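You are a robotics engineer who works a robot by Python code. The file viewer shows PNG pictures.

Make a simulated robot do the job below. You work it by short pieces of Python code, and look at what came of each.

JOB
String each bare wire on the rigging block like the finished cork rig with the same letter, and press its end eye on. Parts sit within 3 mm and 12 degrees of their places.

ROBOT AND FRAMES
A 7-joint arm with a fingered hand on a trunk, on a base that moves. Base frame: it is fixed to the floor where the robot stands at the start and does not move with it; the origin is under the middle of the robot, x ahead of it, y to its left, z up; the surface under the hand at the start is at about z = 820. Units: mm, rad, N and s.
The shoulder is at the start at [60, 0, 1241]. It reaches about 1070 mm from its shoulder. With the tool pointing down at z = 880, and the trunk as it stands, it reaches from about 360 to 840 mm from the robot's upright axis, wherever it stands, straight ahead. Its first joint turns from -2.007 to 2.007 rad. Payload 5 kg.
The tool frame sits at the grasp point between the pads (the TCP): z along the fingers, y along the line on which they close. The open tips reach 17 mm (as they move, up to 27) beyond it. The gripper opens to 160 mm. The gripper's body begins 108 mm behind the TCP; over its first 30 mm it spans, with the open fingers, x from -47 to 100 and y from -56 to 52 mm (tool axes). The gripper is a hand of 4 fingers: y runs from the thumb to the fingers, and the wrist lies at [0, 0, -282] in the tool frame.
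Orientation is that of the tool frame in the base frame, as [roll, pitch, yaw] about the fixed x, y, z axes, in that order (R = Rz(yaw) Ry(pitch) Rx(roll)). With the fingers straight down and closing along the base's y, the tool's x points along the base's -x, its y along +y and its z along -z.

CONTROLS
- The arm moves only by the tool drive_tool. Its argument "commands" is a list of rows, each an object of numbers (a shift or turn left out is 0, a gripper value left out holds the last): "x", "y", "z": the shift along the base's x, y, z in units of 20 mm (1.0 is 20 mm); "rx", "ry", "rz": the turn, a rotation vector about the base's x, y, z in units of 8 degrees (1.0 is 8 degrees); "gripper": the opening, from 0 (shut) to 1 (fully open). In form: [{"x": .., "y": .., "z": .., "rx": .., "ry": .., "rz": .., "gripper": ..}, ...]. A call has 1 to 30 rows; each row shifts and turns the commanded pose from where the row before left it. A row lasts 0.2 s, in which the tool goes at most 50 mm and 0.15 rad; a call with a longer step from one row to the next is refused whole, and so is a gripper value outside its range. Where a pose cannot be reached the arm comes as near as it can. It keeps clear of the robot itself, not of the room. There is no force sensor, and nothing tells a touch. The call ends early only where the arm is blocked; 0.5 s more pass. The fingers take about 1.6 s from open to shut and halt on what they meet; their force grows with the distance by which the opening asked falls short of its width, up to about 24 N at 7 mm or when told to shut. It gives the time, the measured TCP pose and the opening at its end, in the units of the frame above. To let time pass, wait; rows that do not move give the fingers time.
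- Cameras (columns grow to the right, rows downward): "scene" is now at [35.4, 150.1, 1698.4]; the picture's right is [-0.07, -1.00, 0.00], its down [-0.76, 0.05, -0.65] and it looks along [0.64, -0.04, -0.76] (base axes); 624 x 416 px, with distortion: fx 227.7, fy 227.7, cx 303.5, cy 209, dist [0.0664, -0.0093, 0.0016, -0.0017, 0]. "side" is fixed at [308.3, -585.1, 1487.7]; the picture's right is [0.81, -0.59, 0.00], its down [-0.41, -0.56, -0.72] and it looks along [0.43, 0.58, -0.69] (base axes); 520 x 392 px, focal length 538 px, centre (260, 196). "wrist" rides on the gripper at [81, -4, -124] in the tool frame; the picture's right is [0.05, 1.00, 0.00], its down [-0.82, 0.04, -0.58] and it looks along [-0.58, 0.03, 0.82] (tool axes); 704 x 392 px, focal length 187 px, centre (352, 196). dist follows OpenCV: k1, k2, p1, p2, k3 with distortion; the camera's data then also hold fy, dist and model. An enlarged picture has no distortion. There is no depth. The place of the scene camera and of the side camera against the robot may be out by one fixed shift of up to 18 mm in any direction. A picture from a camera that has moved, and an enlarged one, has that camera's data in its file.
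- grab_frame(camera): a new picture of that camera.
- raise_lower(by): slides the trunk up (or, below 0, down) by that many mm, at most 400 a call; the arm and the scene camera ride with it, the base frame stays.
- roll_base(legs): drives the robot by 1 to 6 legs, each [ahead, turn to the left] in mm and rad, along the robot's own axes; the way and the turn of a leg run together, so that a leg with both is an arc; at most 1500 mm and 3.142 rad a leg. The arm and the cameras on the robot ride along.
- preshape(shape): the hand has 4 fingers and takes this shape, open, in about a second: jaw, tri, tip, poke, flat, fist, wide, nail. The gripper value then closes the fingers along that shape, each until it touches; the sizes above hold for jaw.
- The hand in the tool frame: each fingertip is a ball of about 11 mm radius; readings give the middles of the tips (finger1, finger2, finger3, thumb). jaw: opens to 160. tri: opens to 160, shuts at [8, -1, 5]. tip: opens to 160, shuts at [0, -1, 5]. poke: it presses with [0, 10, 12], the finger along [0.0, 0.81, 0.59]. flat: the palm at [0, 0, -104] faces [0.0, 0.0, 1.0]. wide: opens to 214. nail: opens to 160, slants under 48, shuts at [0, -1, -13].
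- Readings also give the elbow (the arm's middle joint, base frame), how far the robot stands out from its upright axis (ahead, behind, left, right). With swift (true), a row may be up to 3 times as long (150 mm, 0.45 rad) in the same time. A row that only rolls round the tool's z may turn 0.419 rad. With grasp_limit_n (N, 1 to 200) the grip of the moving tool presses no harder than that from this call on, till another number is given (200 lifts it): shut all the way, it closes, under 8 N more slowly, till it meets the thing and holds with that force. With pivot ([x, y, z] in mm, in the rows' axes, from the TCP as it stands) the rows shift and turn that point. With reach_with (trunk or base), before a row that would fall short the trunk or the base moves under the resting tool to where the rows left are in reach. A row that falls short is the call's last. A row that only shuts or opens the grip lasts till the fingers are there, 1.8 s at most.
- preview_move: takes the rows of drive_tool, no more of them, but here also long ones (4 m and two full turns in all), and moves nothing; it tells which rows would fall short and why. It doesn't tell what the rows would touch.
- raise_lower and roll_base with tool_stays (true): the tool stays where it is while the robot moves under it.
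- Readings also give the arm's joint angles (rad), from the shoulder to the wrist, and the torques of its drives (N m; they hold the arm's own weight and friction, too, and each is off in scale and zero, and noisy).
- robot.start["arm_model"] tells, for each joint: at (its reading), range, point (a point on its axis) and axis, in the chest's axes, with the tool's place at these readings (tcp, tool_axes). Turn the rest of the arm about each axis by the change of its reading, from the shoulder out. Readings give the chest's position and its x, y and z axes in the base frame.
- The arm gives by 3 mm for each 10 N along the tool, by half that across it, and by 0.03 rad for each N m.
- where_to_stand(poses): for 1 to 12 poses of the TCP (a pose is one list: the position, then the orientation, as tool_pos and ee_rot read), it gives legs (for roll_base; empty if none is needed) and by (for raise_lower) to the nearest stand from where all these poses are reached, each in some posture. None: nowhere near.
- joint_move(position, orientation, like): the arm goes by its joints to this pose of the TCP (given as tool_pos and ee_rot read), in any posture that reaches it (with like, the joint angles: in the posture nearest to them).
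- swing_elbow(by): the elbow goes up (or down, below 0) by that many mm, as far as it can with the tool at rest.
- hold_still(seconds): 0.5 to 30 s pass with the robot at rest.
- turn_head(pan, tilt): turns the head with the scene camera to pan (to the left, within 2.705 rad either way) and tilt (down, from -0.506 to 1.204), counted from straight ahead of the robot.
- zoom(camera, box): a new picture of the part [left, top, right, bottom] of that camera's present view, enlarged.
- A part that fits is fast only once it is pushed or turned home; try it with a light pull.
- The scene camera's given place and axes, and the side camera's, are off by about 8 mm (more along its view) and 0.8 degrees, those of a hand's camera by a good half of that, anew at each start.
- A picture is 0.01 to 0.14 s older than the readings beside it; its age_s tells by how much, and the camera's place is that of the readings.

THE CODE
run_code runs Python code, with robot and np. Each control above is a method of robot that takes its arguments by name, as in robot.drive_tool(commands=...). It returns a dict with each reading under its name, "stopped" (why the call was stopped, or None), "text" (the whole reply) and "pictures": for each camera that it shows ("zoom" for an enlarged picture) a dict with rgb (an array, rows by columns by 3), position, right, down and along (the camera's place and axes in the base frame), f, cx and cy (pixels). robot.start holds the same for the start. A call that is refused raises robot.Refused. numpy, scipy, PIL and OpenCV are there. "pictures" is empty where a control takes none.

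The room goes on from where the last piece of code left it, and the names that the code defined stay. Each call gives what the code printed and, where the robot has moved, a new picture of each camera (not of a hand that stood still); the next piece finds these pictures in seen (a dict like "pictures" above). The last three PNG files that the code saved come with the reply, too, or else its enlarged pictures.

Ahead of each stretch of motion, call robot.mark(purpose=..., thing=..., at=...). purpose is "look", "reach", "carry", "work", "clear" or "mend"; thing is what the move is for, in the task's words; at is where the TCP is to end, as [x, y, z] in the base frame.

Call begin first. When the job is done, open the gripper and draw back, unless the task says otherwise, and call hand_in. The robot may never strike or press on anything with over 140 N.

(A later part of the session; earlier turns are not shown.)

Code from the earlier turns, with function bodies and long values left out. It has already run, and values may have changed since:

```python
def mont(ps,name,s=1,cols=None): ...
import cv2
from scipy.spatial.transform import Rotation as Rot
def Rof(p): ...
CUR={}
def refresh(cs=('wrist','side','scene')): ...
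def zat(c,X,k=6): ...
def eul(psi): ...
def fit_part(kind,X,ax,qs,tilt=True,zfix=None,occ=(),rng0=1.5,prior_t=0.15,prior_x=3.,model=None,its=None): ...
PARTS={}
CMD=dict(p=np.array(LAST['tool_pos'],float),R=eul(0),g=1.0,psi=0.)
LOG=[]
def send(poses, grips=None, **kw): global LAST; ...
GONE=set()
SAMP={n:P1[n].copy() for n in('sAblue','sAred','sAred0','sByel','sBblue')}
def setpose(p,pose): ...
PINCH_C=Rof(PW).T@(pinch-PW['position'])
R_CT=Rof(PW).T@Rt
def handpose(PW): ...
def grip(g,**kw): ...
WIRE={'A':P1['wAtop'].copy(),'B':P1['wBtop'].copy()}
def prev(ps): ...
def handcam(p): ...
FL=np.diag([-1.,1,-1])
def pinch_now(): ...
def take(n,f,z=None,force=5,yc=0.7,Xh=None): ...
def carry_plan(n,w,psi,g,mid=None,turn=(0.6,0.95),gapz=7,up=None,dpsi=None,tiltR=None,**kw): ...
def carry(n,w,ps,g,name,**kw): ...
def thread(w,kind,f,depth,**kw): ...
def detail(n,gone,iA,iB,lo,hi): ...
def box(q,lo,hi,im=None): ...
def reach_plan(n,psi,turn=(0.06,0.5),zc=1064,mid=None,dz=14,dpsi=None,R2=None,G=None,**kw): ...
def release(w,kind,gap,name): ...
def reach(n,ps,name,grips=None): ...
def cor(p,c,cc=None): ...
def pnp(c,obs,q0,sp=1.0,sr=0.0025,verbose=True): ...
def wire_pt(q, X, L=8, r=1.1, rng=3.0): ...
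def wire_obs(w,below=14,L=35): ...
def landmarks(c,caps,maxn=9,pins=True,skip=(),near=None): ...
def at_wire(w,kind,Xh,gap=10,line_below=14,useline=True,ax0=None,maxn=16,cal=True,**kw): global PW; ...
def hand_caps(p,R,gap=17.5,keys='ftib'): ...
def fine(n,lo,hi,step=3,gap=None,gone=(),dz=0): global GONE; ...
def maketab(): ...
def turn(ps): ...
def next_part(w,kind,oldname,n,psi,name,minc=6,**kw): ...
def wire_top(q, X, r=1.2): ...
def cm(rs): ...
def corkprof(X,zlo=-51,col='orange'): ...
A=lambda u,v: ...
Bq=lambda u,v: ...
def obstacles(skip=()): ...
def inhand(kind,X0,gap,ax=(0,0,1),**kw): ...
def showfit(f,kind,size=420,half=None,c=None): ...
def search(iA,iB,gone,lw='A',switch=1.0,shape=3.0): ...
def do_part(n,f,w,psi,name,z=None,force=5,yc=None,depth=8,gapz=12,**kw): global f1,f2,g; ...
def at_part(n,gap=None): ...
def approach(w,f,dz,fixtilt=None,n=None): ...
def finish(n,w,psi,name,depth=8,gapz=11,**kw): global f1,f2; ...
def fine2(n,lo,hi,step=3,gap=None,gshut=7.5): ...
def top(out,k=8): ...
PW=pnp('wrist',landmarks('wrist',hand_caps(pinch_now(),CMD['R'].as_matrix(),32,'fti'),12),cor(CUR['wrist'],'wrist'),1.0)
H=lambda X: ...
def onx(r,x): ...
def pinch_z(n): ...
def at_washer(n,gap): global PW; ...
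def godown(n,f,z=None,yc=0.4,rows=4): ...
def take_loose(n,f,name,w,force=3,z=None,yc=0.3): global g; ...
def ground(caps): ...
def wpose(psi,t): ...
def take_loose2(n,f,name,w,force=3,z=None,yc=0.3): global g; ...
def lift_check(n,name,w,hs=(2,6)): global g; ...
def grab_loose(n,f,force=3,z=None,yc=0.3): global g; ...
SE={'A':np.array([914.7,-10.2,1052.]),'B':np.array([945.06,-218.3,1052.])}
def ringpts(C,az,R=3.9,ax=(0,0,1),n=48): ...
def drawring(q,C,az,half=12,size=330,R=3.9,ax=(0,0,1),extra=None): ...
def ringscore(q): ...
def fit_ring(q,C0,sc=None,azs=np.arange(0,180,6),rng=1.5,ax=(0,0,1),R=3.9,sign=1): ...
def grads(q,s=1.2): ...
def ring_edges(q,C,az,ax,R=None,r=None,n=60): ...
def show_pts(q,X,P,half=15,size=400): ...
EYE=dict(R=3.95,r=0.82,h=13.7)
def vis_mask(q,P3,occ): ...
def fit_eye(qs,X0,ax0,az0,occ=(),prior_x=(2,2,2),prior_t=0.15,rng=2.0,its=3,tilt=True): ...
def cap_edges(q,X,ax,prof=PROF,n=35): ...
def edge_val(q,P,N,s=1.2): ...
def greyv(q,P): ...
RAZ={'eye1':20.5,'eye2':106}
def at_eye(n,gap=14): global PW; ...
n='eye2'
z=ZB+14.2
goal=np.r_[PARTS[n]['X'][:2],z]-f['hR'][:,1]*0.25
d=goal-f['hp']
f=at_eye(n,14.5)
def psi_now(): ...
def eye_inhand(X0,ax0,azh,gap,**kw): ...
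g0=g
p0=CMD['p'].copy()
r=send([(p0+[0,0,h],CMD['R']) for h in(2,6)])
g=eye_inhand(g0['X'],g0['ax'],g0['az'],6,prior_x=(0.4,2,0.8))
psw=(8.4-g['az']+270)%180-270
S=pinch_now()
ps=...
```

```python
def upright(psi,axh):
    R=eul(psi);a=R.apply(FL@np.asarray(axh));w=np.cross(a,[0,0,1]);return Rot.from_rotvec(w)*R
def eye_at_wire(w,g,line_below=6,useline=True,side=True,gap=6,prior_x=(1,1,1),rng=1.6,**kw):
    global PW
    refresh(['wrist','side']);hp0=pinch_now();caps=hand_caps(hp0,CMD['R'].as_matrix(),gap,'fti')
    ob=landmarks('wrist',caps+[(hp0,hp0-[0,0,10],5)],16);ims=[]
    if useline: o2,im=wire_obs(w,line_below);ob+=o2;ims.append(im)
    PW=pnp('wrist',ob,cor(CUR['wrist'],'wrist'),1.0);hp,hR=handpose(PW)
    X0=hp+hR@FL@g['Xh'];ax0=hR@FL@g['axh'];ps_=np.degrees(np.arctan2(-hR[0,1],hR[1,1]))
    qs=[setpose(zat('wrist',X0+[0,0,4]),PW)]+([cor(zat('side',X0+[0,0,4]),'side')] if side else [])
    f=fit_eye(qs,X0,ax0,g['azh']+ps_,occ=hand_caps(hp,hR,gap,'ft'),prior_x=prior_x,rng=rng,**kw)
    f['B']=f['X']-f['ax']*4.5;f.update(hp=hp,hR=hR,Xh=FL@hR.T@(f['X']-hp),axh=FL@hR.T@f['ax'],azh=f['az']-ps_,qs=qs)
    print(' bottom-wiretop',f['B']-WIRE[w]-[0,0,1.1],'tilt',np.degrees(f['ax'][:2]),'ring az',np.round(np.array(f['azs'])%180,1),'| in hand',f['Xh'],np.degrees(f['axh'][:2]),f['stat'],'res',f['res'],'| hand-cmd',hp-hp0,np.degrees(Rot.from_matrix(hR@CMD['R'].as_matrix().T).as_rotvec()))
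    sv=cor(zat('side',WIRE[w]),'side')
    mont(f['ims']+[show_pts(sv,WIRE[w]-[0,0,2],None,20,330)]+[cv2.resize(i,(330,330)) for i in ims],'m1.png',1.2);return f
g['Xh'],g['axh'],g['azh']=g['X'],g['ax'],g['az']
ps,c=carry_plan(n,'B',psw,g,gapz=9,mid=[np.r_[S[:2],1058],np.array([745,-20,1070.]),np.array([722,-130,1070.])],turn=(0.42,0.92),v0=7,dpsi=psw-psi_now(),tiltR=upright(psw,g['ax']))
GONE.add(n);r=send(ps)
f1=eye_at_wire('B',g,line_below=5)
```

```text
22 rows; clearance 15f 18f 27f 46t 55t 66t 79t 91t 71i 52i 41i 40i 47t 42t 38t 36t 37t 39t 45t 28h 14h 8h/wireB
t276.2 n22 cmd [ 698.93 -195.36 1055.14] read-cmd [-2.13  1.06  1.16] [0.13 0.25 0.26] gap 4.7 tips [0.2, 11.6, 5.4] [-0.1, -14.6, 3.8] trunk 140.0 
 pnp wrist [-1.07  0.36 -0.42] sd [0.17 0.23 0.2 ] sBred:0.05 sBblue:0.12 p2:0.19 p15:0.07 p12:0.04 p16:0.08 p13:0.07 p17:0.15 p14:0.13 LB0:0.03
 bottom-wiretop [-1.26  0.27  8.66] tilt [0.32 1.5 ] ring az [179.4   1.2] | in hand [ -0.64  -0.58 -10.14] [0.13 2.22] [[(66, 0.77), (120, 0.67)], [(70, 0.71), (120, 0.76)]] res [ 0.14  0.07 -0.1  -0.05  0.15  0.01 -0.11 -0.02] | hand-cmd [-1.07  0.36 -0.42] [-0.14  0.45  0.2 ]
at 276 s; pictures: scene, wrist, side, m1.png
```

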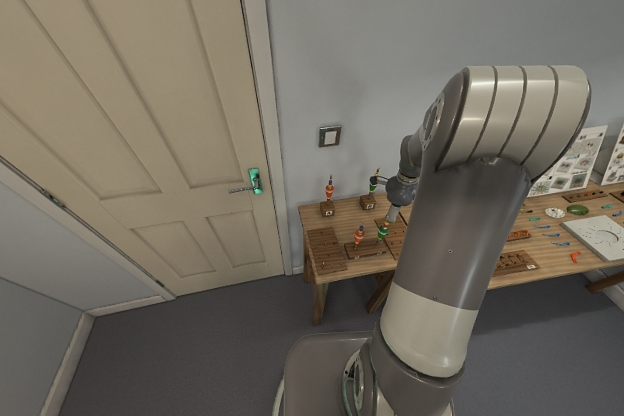

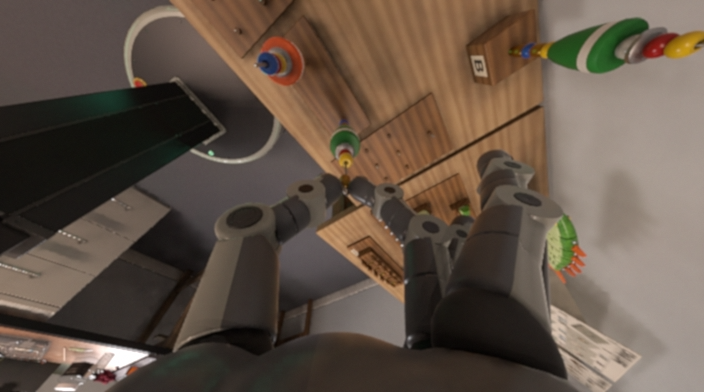

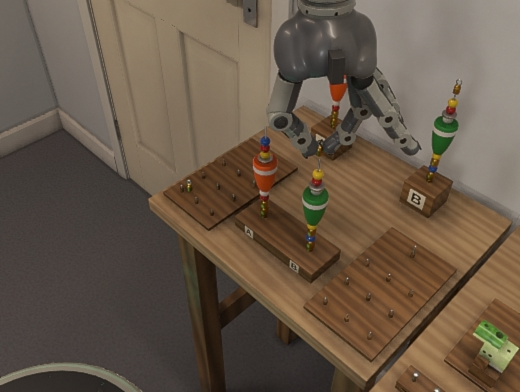

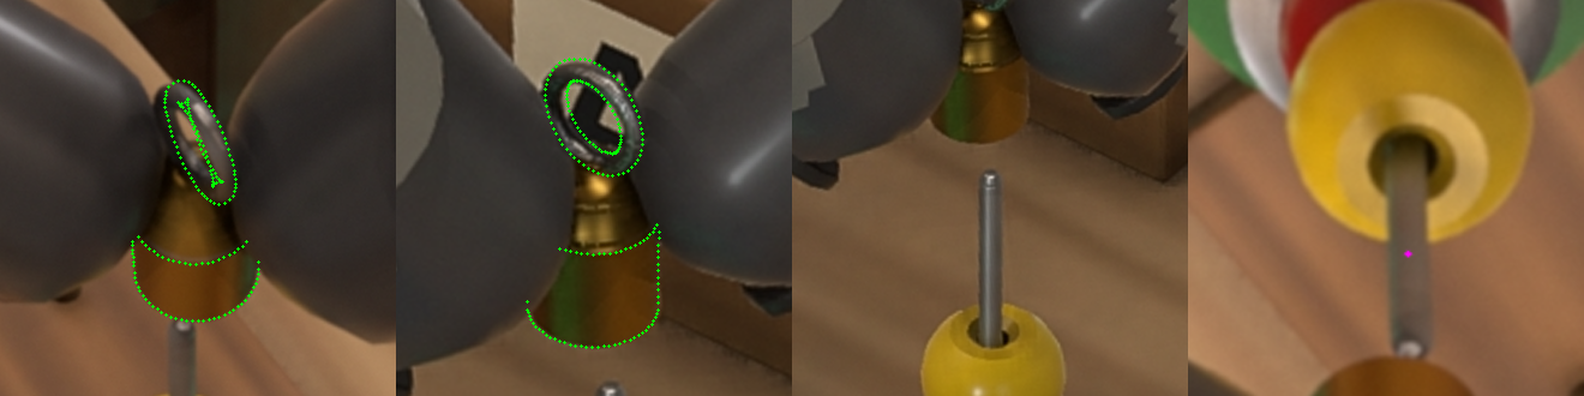

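```python
def eye_big(f,half=13,size=520,az=None,X=None,ax=None):
    X=f['X'] if X is None else X;ax=f['ax'] if ax is None else ax;az=f['az'] if az is None else az;ims=[]
    for q in f['qs']:
        q2=dict(q);q2['rgb']=(255*(q['rgb']/255.)**0.6).astype(np.uint8)
        P=np.r_[cap_edges(q,X,ax)[0][::2],ring_edges(q,X+ax*EYE['h'],az,ax)[0][::2]]
        ims+=[show_pts(q2,X+ax*6,None,half,size),show_pts(q2,X+ax*6,P,half,size)]
    mont(ims,'m2.png',1,cols=2)
eye_big(f1)
```

```text
at 276 s; pictures: m2.png
```

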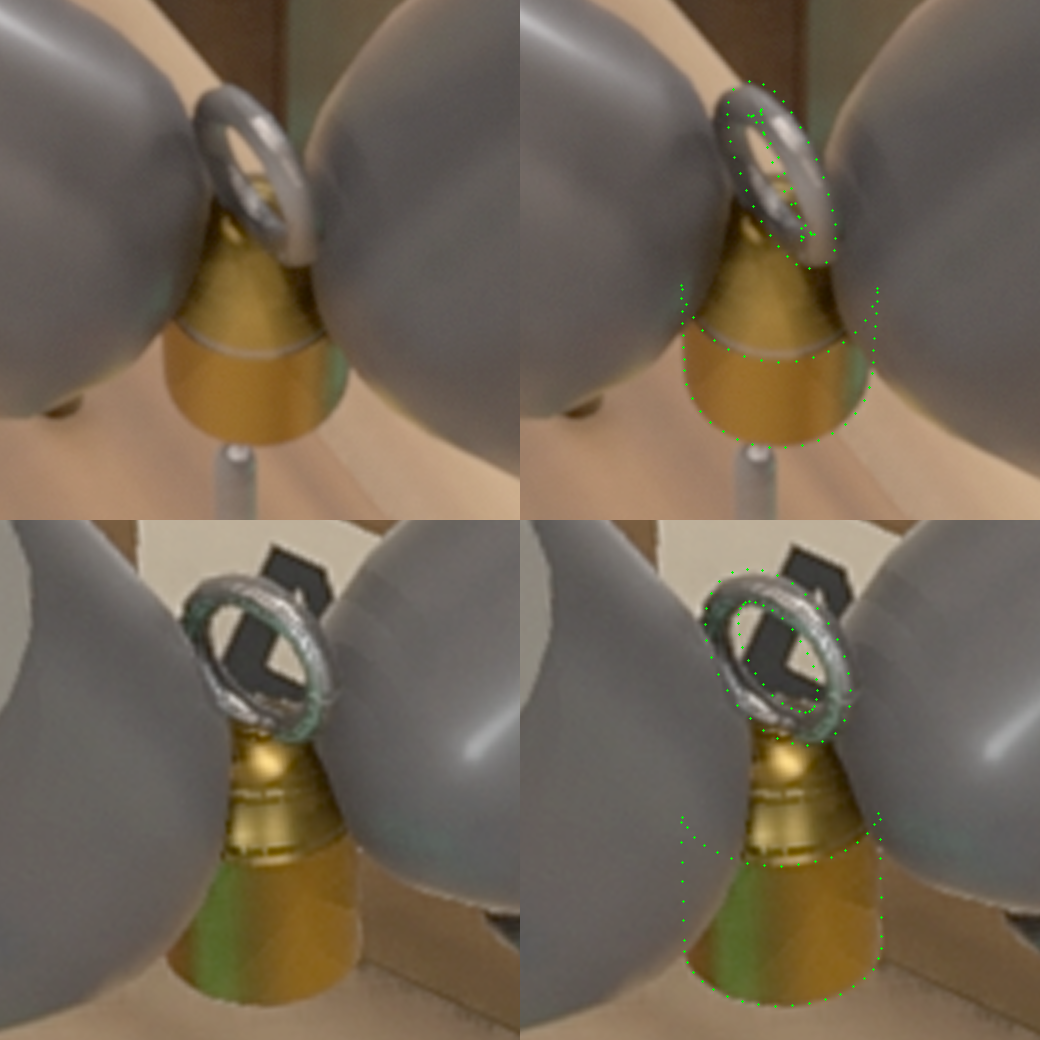

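```python
def eye_move(w,f,dz,gain=0.85,fr=((0.75,0.35),(1,0.8),(1,1)),**kw):
    d=WIRE[w]+[0,0,1.1+dz]-f['B'];d[:2]*=gain;p0=CMD['p'].copy()
    return send([(p0+np.r_[d[:2]*u,d[2]*s],CMD['R']) for u,s in fr],**kw)
r=eye_move('B',f1,1.5)
gg_=dict(f1);gg_['azh']=128
f2=eye_at_wire('B',gg_,line_below=10,rng=1.0);eye_big(f2,az=8)
```

```text
t277.0 n3 cmd [ 700.   -195.59 1047.97] read-cmd [-1.7  -1.51  0.63] [0.16 0.3  0.26] gap 4.7 tips [0.2, 11.6, 5.4] [-0.1, -14.6, 3.8] trunk 140.0 
 pnp wrist [-0.88 -0.45  0.37] sd [0.17 0.23 0.21] sBred:0.06 sBblue:0.12 p2:0.16 p15:0.05 p12:0.05 p16:0.13 p13:0.09 p17:0.15 LB0:0.03
 bottom-wiretop [ 0.22 -0.73  2.63] tilt [-0.32  1.2 ] ring az [174.1   2.3] | in hand [-0.74 -0.43 -9.8 ] [0.77 1.84] [[(64, 0.76), (120, 0.71)], [(69, 0.74), (120, 0.81)]] res [-0.02 -0.05 -0.23 -0.01 -0.04 -0.05 -0.22  0.1 ] | hand-cmd [-0.88 -0.45  0.37] [-0.21  0.46  0.22]
at 277 s; pictures: scene, wrist, side, m1.png, m2.png
```

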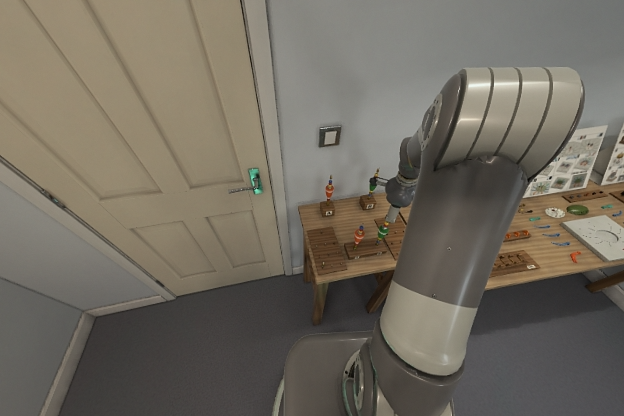

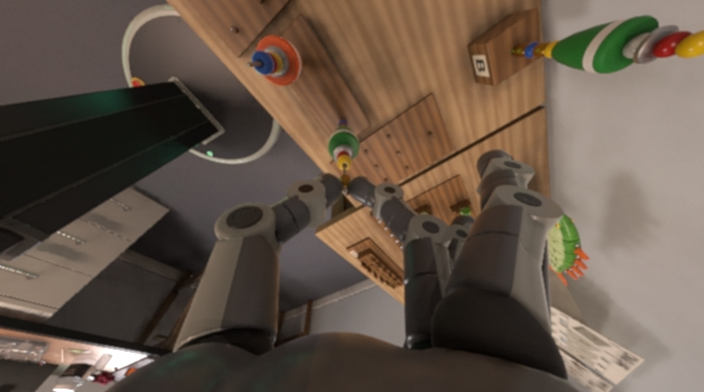

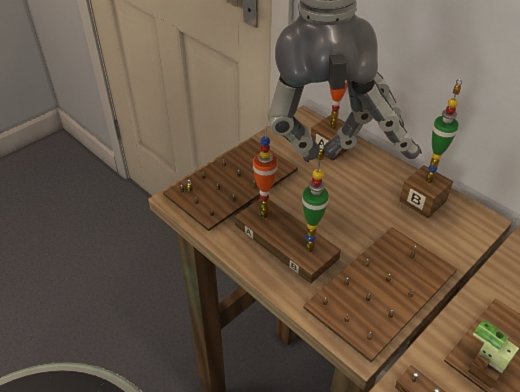

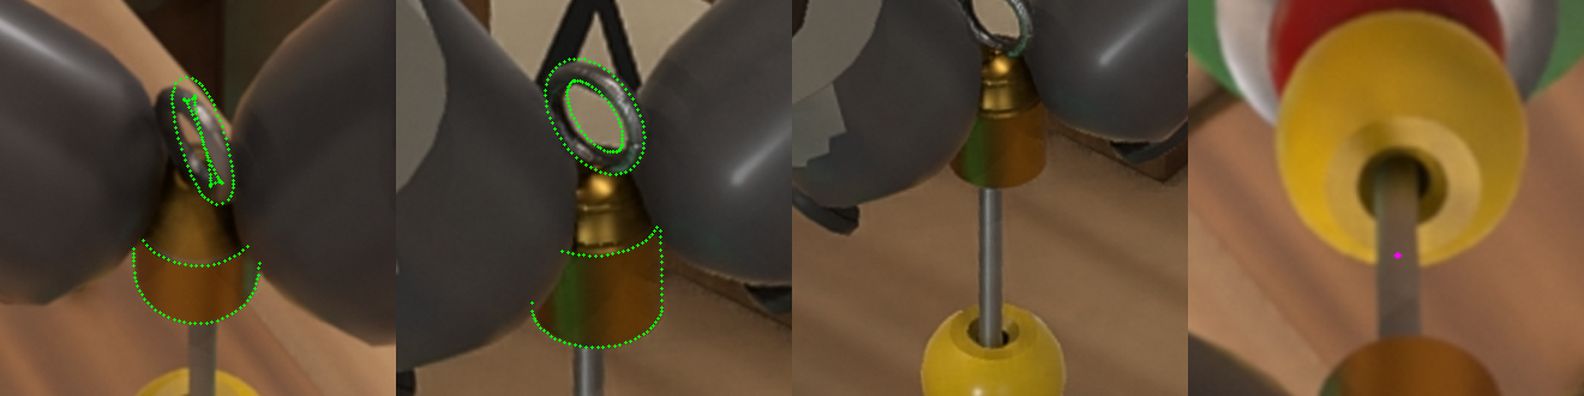

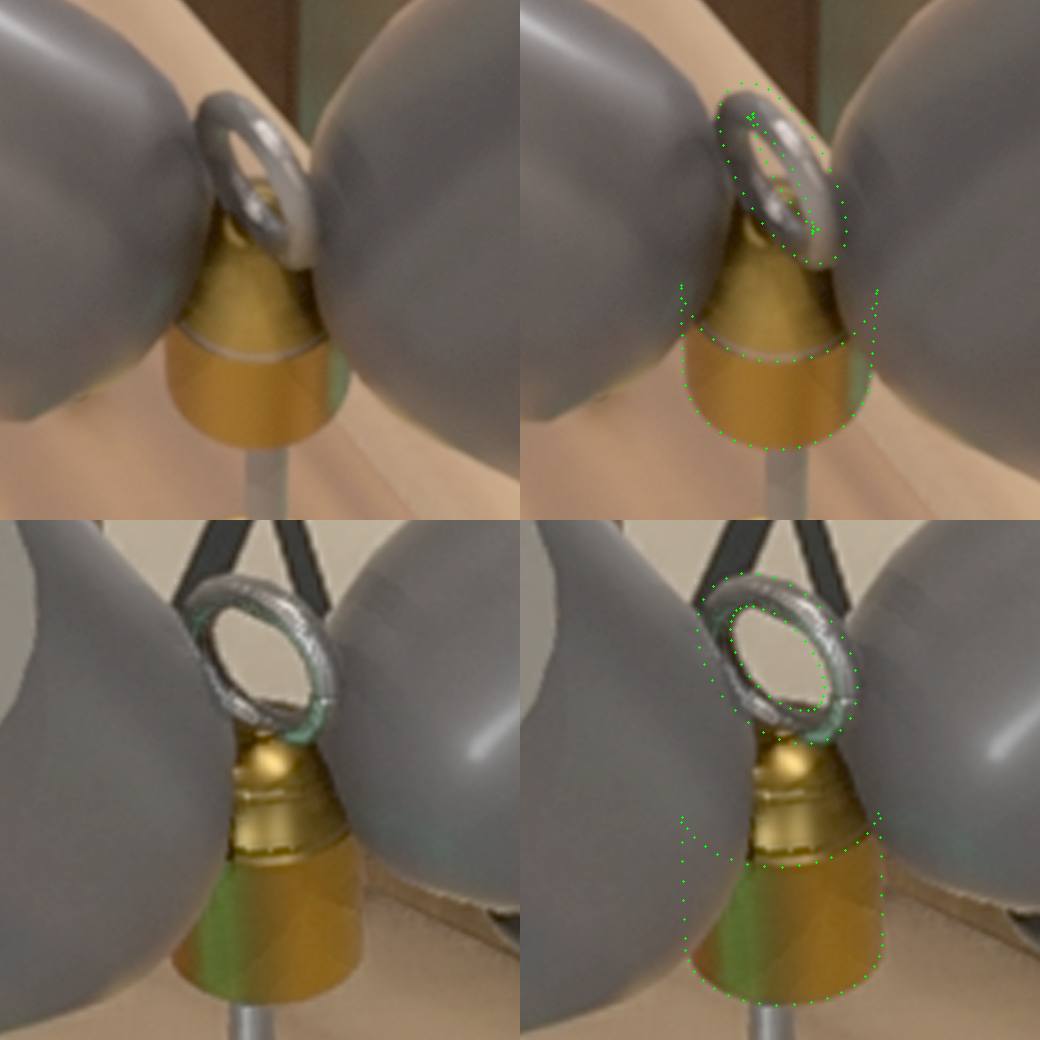

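```python
d=WIRE['B']+[0,0,1.1-3]-f2['B'];d[:2]*=0.65;p0=CMD['p'].copy();R0=CMD['R']
r=send([(p0+np.r_[d[:2]*u,d[2]*s],Rot.from_euler('z',3*u,degrees=True)*R0) for u,s in((1,0.25),(1,0.6),(1,1))])
gg_=dict(f2);gg_['azh']=125
f3=eye_at_wire('B',gg_,line_below=14,rng=1.2,useline=False);eye_big(f3,az=8)
```

```text
t277.9 n3 cmd [ 699.85 -195.12 1042.34] read-cmd [-1.65  0.72  0.46] [-0.01 -0.13  0.14] gap 4.7 tips [0.2, 11.6, 5.4] [-0.1, -14.6, 3.8] trunk 140.0 
 pnp wrist [-0.27  0.41  1.46] sd [0.42 0.27 0.25] sBred:0.09 sBblue:0.10 p2:0.19 p15:0.05 p12:0.04 p16:0.09 p13:0.03 p17:0.17
 bottom-wiretop [ 0.16  0.05 -1.58] tilt [2.15 4.37] ring az [10.6  9.8] | in hand [-0.3  -0.59 -9.49] [-3.33  2.97] [[(62, 0.74), (120, 0.67)], [(68, 0.77), (120, 0.75)]] res [ 0.09  0.05  0.18  0.04  0.1   0.    0.18 -0.06] | hand-cmd [-0.27  0.41  1.46] [-0.27  0.12  0.03]
at 278 s; pictures: scene, wrist, side, m1.png, m2.png
```

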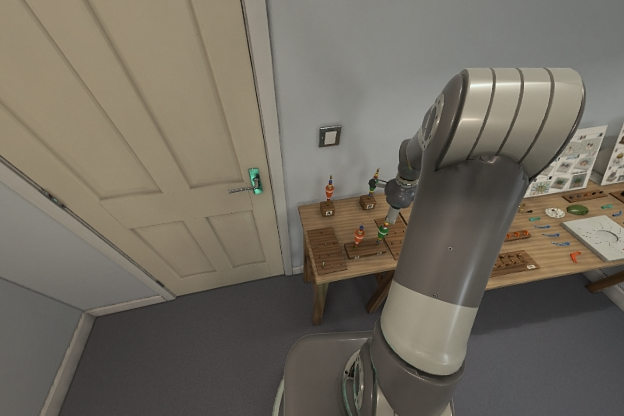

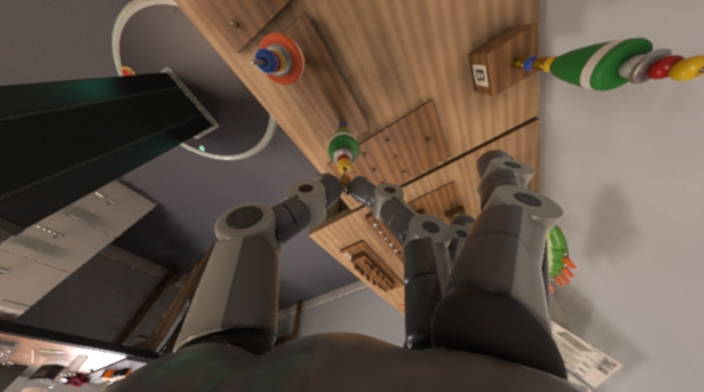

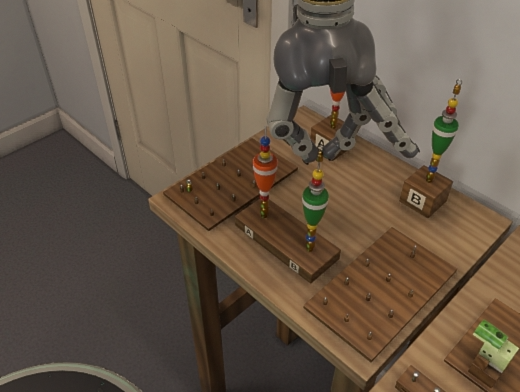

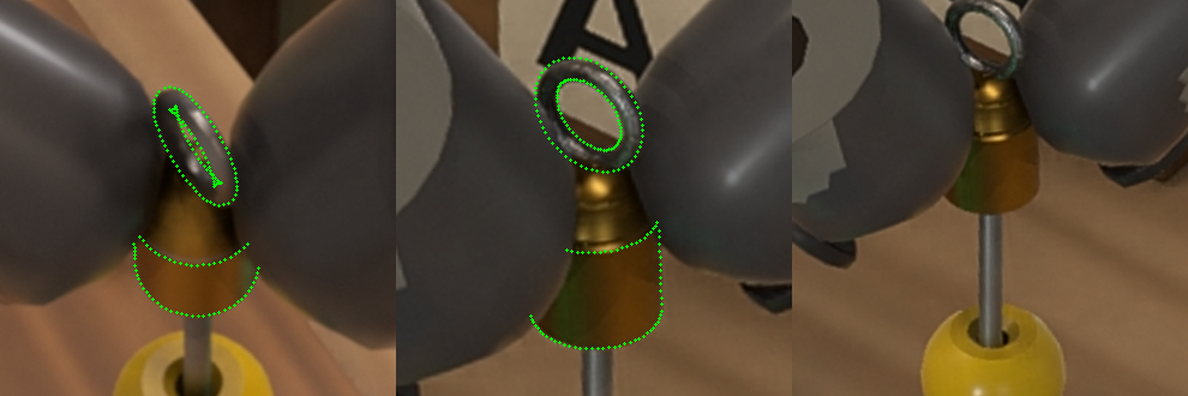

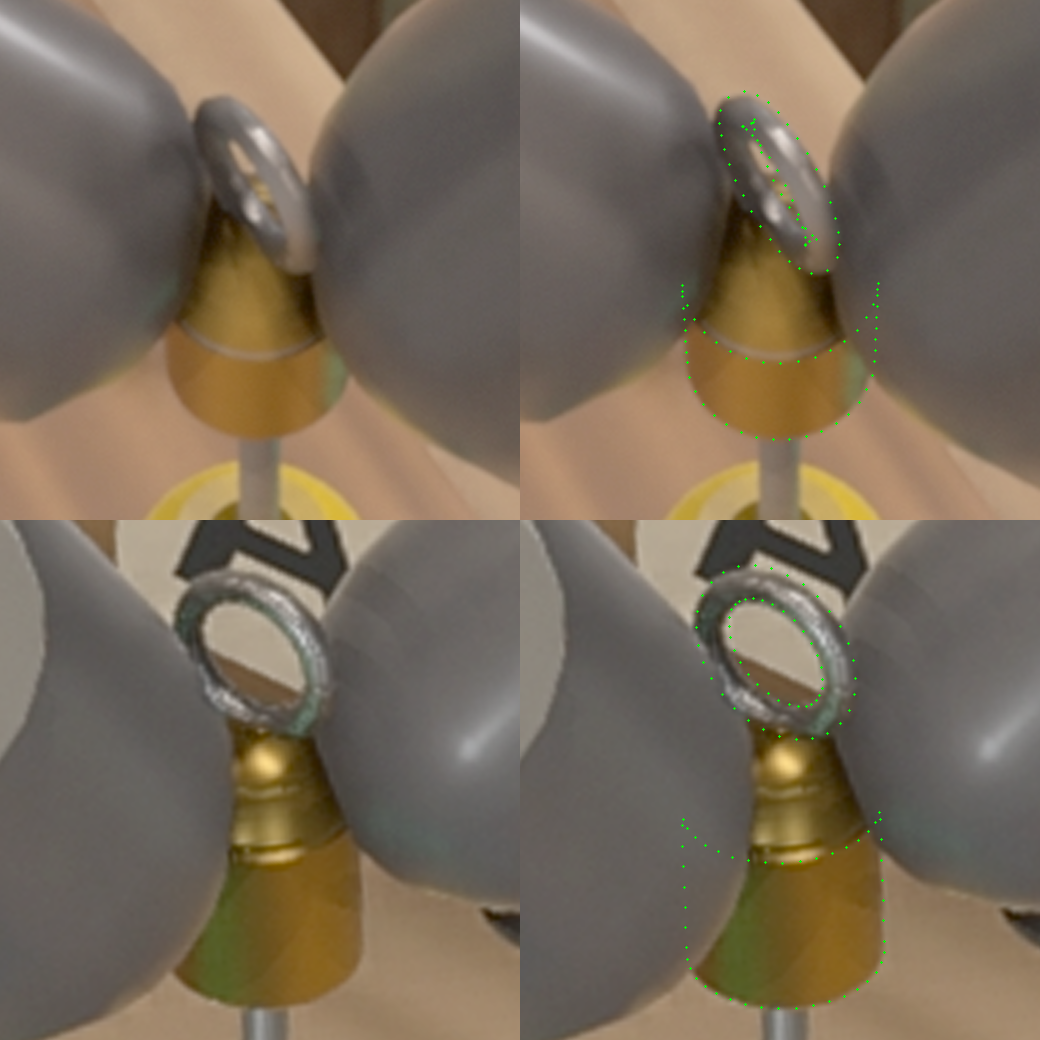

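```python
for L in LOG[-4:]: print(L['r']['joint torques'])
C=f3['B']+f3['ax']*10;d=(WIRE['B']-C)*[0.8,0.8,0];print(d)
robot.mark(purpose='work',thing='press the end eye onto wire B',at=[float(a) for a in CMD['p']+d-[0,0,8]])
p0=CMD['p'].copy()
r=send([(p0+d+[0,0,-0.6],CMD['R']),(p0+d+[0,0,-2],CMD['R'])]);print(r['joint torques'])
f4=eye_at_wire('B',f3,rng=1.2,useline=False);eye_big(f4)
```

```text
[2.32, -19.0, 2.07, -3.65, 0.05, 0.16, -0.08]
[2.09, -17.06, -0.34, -7.04, -0.08, -0.13, 0.02]
[1.74, -17.16, 0.39, -6.45, 0.06, -0.27, -0.06]
[1.72, -14.88, 0.42, -6.15, 0.05, -0.2, 0.05]
[-0.43 -0.65 -0.  ]
t278.6 n2 cmd [ 699.42 -195.77 1040.34] read-cmd [-1.82 -0.03  3.16] [-0.01 -0.13  0.02] gap 4.7 tips [0.2, 11.6, 5.4] [-0.1, -14.6, 3.8] trunk 140.0 
[2.95, -14.35, 0.07, -5.6, 0.12, -0.19, -0.01]
 pnp wrist [-0.43  0.66  2.12] sd [0.41 0.27 0.25] sBred:0.05 sBblue:0.04 p2:0.18 p15:0.04 p12:0.08 p16:0.08 p13:0.03 p17:0.15
 bottom-wiretop [ 0.05  0.06 -2.42] tilt [0.42 1.28] ring az [10.   5.3] | in hand [-0.59 -0.35 -8.98] [0.2  2.93] [[(61, 0.76), (120, 0.69)], [(64, 0.76), (120, 0.76)]] res [-0.01  0.   -0.01 -0.01 -0.01  0.02 -0.01 -0.01] | hand-cmd [-0.43  0.66  2.12] [-0.31  0.01 -0.01]
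at 279 s; pictures: scene, wrist, side, m1.png, m2.png
```

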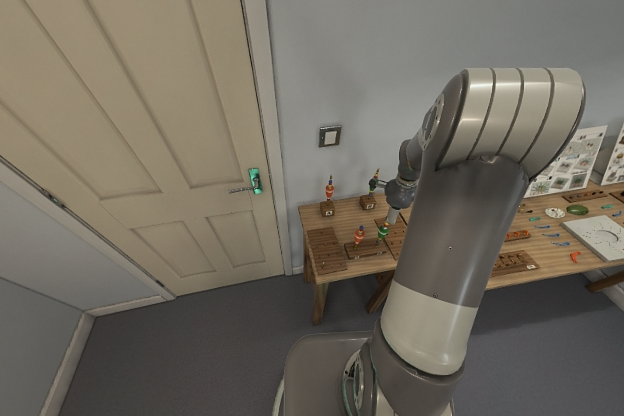

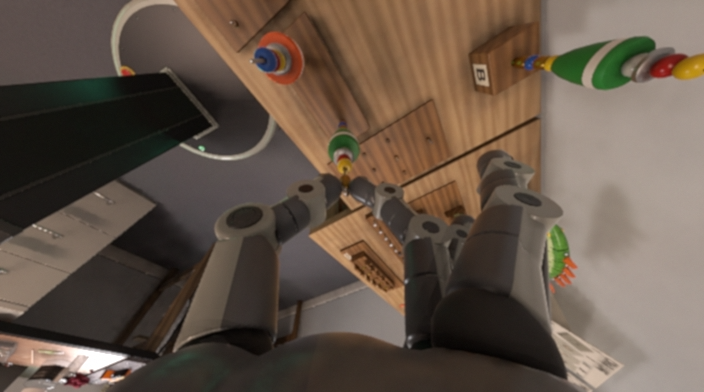

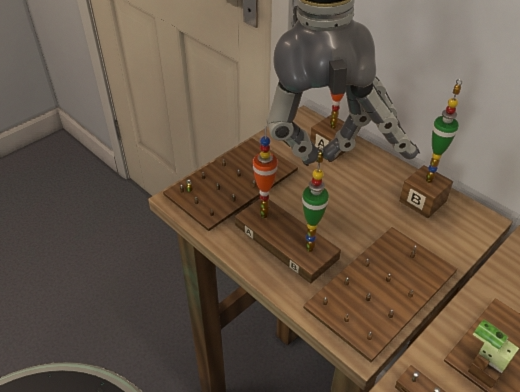

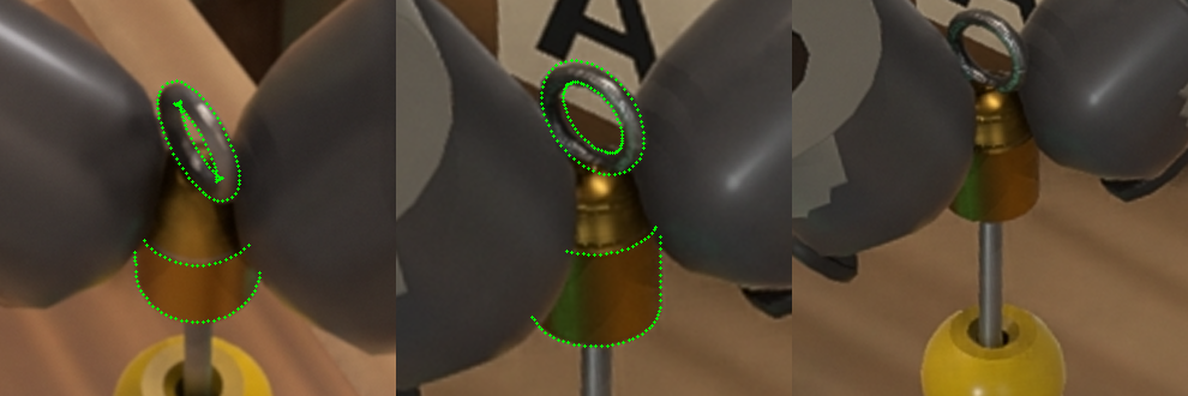

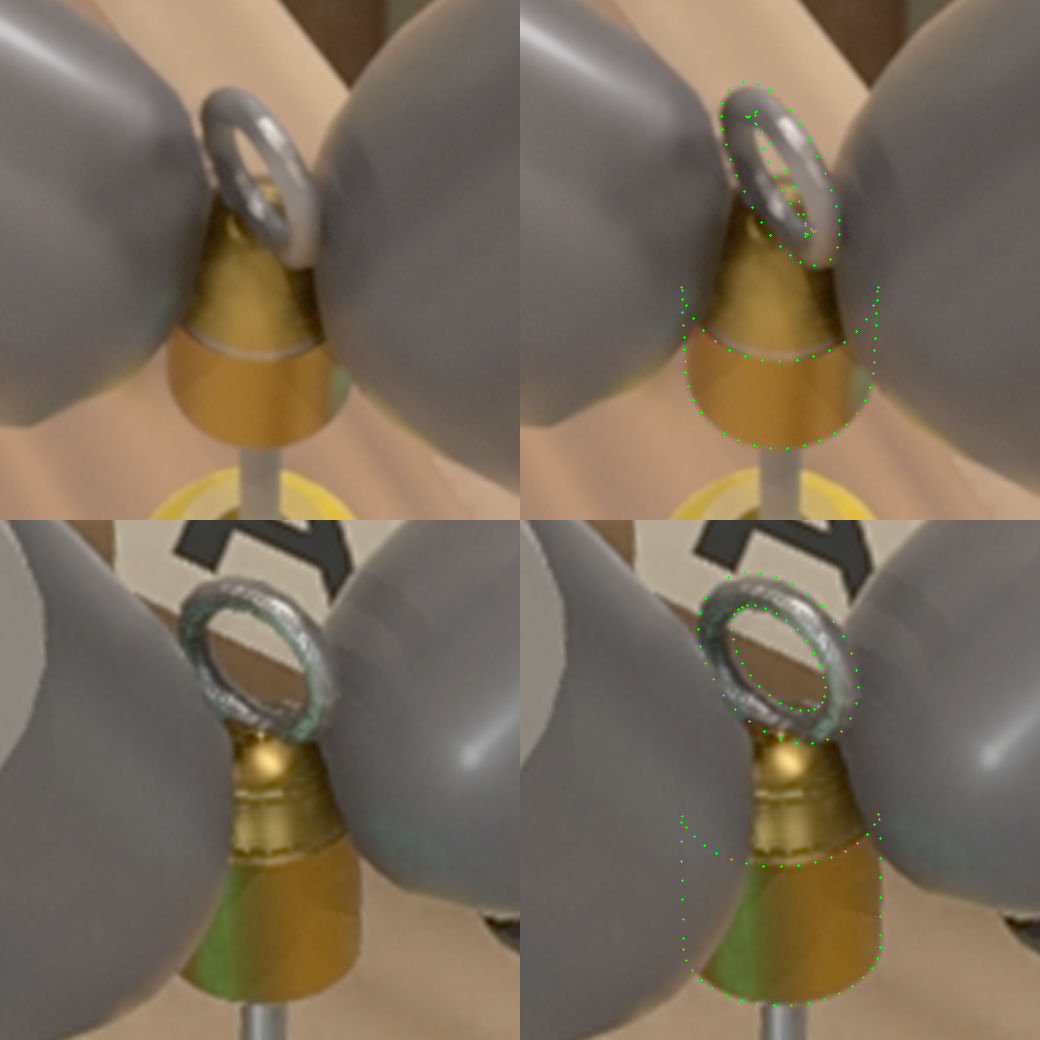

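```python
def bead_z(X0,cam='side'):
    p=zat(cam,X0);q=cor(p,cam);f=fit_part('bead',X0,[0,0,1],[q],tilt=False,prior_x=3)
    o=q['position'];d=f['X']-o;t=((X0-o)[:2]@d[:2])/(d[:2]@d[:2]);return o+t*d,f
Xy,fy=bead_z(np.r_[WIRE['B'][:2],1000.7]);Xs,fs=bead_z(SAMP['sByel']);Xa,fa=bead_z(np.r_[WIRE['A'][:2],1000.7])
print('job B top bead',Xy,'sample',Xs,'job A top bead',Xa)
fsb=fit_eye([cor(zat('side',SE['B']+[0,0,2]),'side')],np.r_[SAMP['sByel'][:2],1049.4],[0,0,1],8.4,prior_x=(0.01,0.01,3),tilt=False)
print('sample eye bottom above its top bead',fsb['X'][2]-4.5-Xs[2],fsb['res'],fsb['az'])
HOME=fsb['X'][2]-4.5-Xs[2];print('depth wanted',WIRE['B'][2]+1.1-(Xy[2]+HOME))
p0=CMD['p'].copy()
r=send([(p0,CMD['R']),(p0+[0,0,-1],CMD['R']),(p0+[0,0,-2.5],CMD['R']),(p0+[0,0,-4],CMD['R'])],[0,0,0,0],grasp_limit_n=12);print(r['joint torques'])
f5=eye_at_wire('B',f4,rng=1.6,useline=False,prior_x=(1,1,2));eye_big(f5)
```

```text
job B top bead [ 699.55 -198.95 1000.16] sample [ 945.09 -218.34 1027.33] job A top bead [ 684.74  -99.59 1000.14]
sample eye bottom above its top bead 17.570687220595573 [-0.02  0.01 -0.03 -0.01] 6.646326734658403
depth wanted 9.418643960274267
t279.9 n4 cmd [ 699.42 -195.77 1036.34] read-cmd [-1.82 -0.33  4.26] [-0.04 -0.18  0.02] gap 5.9 tips [0.2, 11.6, 5.4] [0.0, -14.4, 2.7] trunk 140.0 
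[1.51, -13.23, 0.32, -4.91, 0.14, -0.18, -0.04]
 pnp wrist [-0.85  0.31  2.92] sd [0.42 0.37 0.31] sBblue:0.02 p2:0.35 p15:0.04 p12:0.14 p16:0.05 p13:0.11 p17:0.15
 bottom-wiretop [ 0.01  0.1  -4.53] tilt [ 1.63 -0.77] ring az [ 9.6 10.4] | in hand [-0.97  0.01 -7.89] [1.47 5.03] [[(60, 0.7), (120, 0.65)], [(55, 0.73), (120, 0.69)]] res [-0.09 -0.02 -0.01 -0.01 -0.09  0.04 -0.02 -0.01] | hand-cmd [-0.85  0.31  2.92] [-0.34 -0.09 -0.01]
at 280 s; pictures: scene, wrist, side, m1.png, m2.png
```

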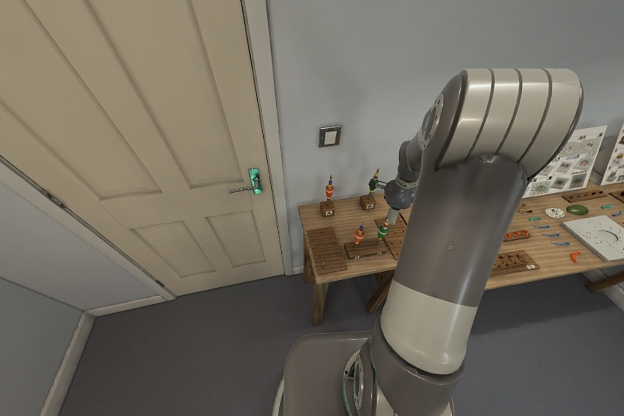

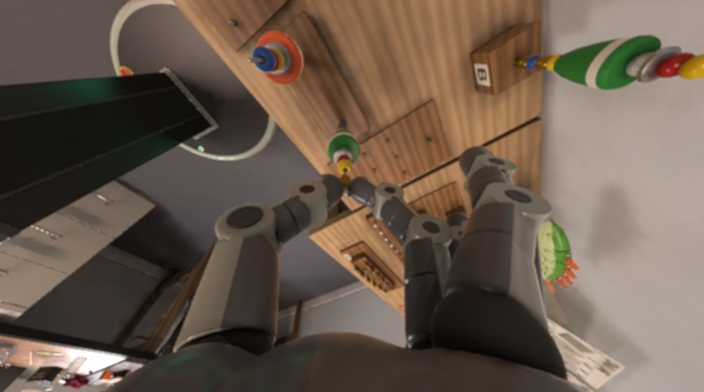

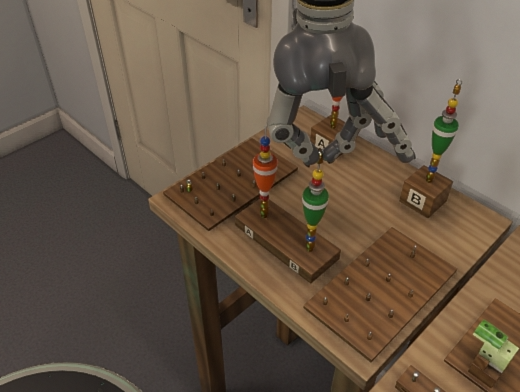

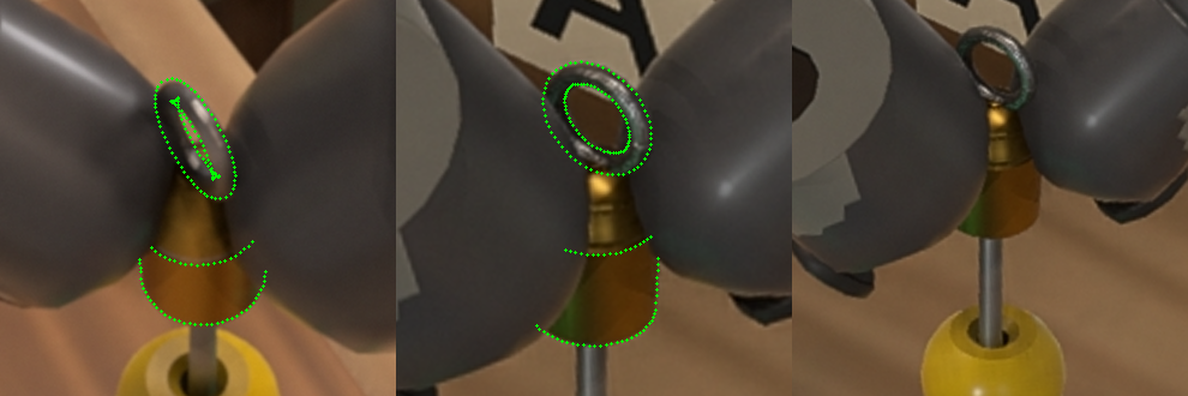

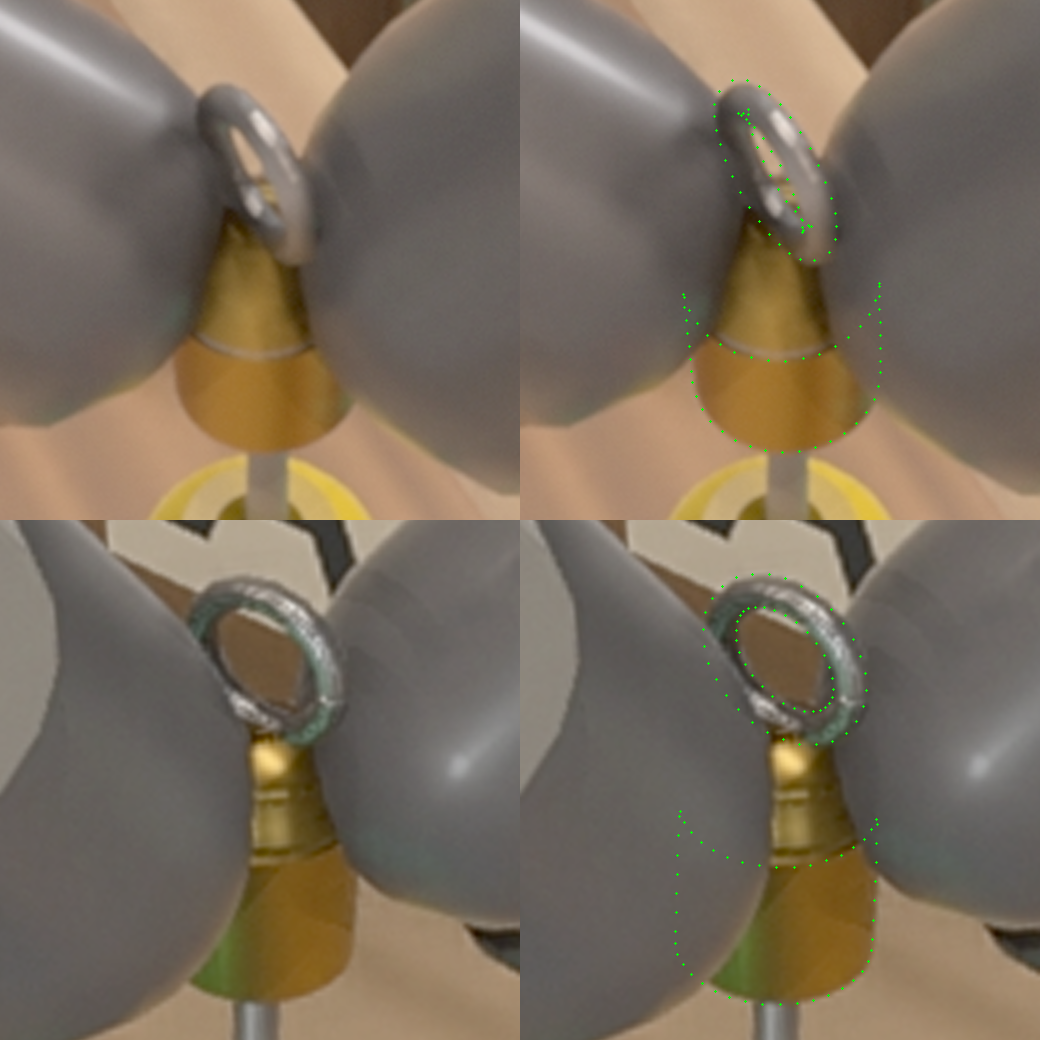

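```python
p0=CMD['p'].copy()
r=send([(p0+[0,0,-h],CMD['R']) for h in(1.5,3.5,5.5,7)],[0,0,0,0],grasp_limit_n=15);print(r['joint torques'])
gg_=dict(f5);gg_['Xh']=f5['Xh']+[0,0,0.6]
f6=eye_at_wire('B',gg_,rng=1.8,useline=False,prior_x=(1,1,2));eye_big(f6)
```

```text
t280.9 n4 cmd [ 699.42 -195.77 1029.34] read-cmd [-2.02  0.07  4.96] [-0.04 -0.18  0.02] gap 6.0 tips [0.2, 11.6, 5.4] [0.0, -14.4, 2.7] trunk 140.0 
[2.23, -12.14, 0.97, -3.55, 0.2, -0.34, -0.09]
 pnp wrist [-0.87  0.34  4.71] sd [0.41 0.37 0.31] sBblue:0.06 p2:0.34 p15:0.09 p12:0.16 p16:0.14 p13:0.22 p17:0.08
 bottom-wiretop [-0.14 -0.03 -9.39] tilt [1.6  1.21] ring az [9.7 8.2] | in hand [-0.9  -0.08 -7.55] [-0.3   4.16] [[(59, 0.67), (120, 0.67)], [(55, 0.74), (120, 0.69)]] res [-0.02 -0.11 -0.03  0.09 -0.05 -0.13 -0.    0.14] | hand-cmd [-0.87  0.34  4.71] [-0.34 -0.13 -0.02]
at 281 s; pictures: scene, wrist, side, m1.png, m2.png
```

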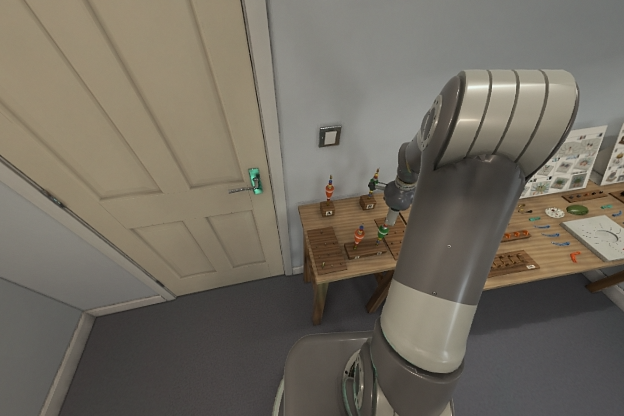

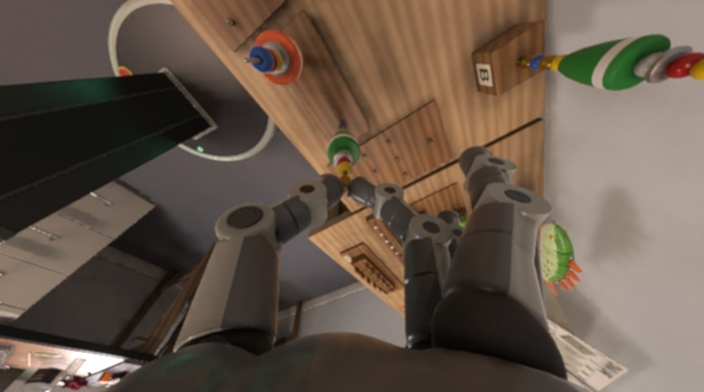

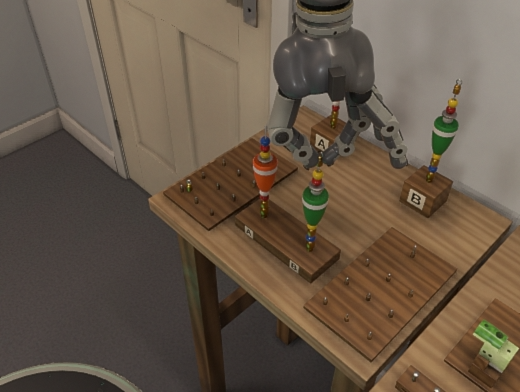

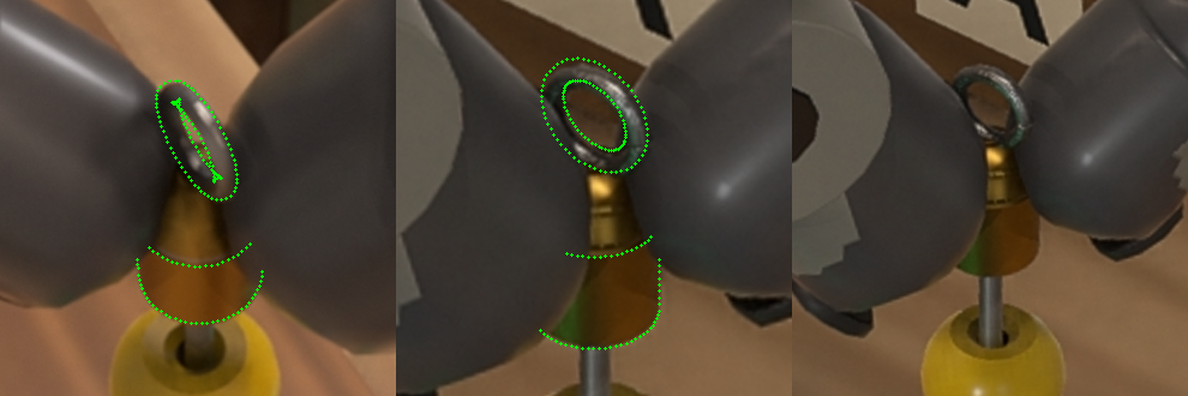

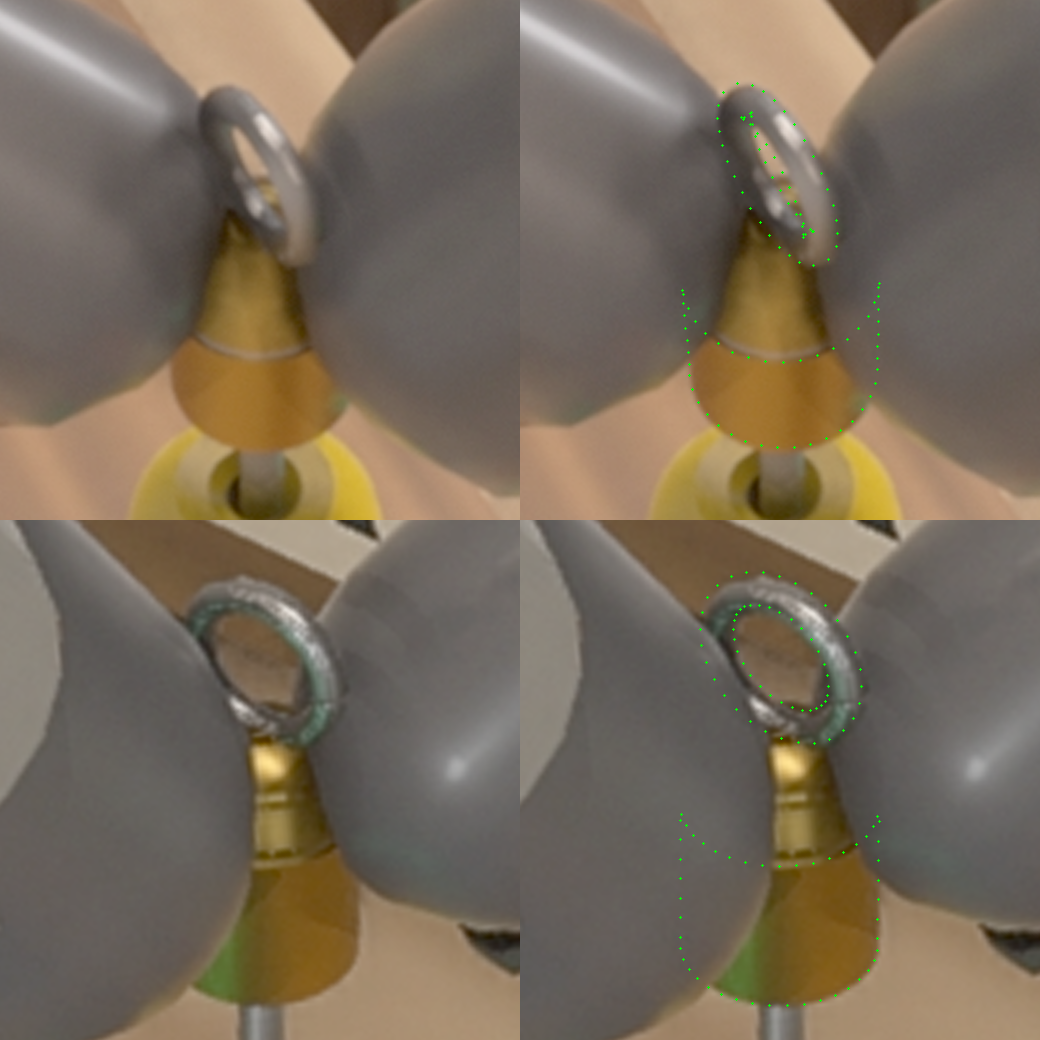

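```python
p0=CMD['p'].copy()
r=send([(p0+[0,0,-h],CMD['R']) for h in(1,2)]);print(r['joint torques'])
f7=eye_at_wire('B',f6,rng=1.4,useline=False,prior_x=(1,1,2))
```

```text
t281.6 n2 cmd [ 699.42 -195.77 1027.34] read-cmd [-2.12  0.47  7.46] [-0.04 -0.31  0.03] gap 6.2 tips [0.2, 11.6, 5.4] [0.0, -14.4, 2.7] trunk 140.0 
[1.36, -10.75, 0.76, -2.19, 0.4, -0.05, 0.0]
 pnp wrist [-1.01  0.24  5.34] sd [0.41 0.37 0.31] sBblue:0.10 p2:0.29 p15:0.29 p12:0.36 p16:0.22 p13:0.18 p17:0.22
 bottom-wiretop [-0.02  0.06 -9.75] tilt [1.21 0.41] ring az [10.   5.2] | in hand [-1.08  0.11 -6.53] [0.5  4.25] [[(56, 0.68), (120, 0.67)], [(51, 0.74), (120, 0.7)]] res [ 0.02 -0.02 -0.12 -0.01  0.01 -0.03 -0.11  0.06] | hand-cmd [-1.01  0.24  5.34] [-0.31 -0.25 -0.06]
at 282 s; pictures: scene, wrist, side, m1.png
```

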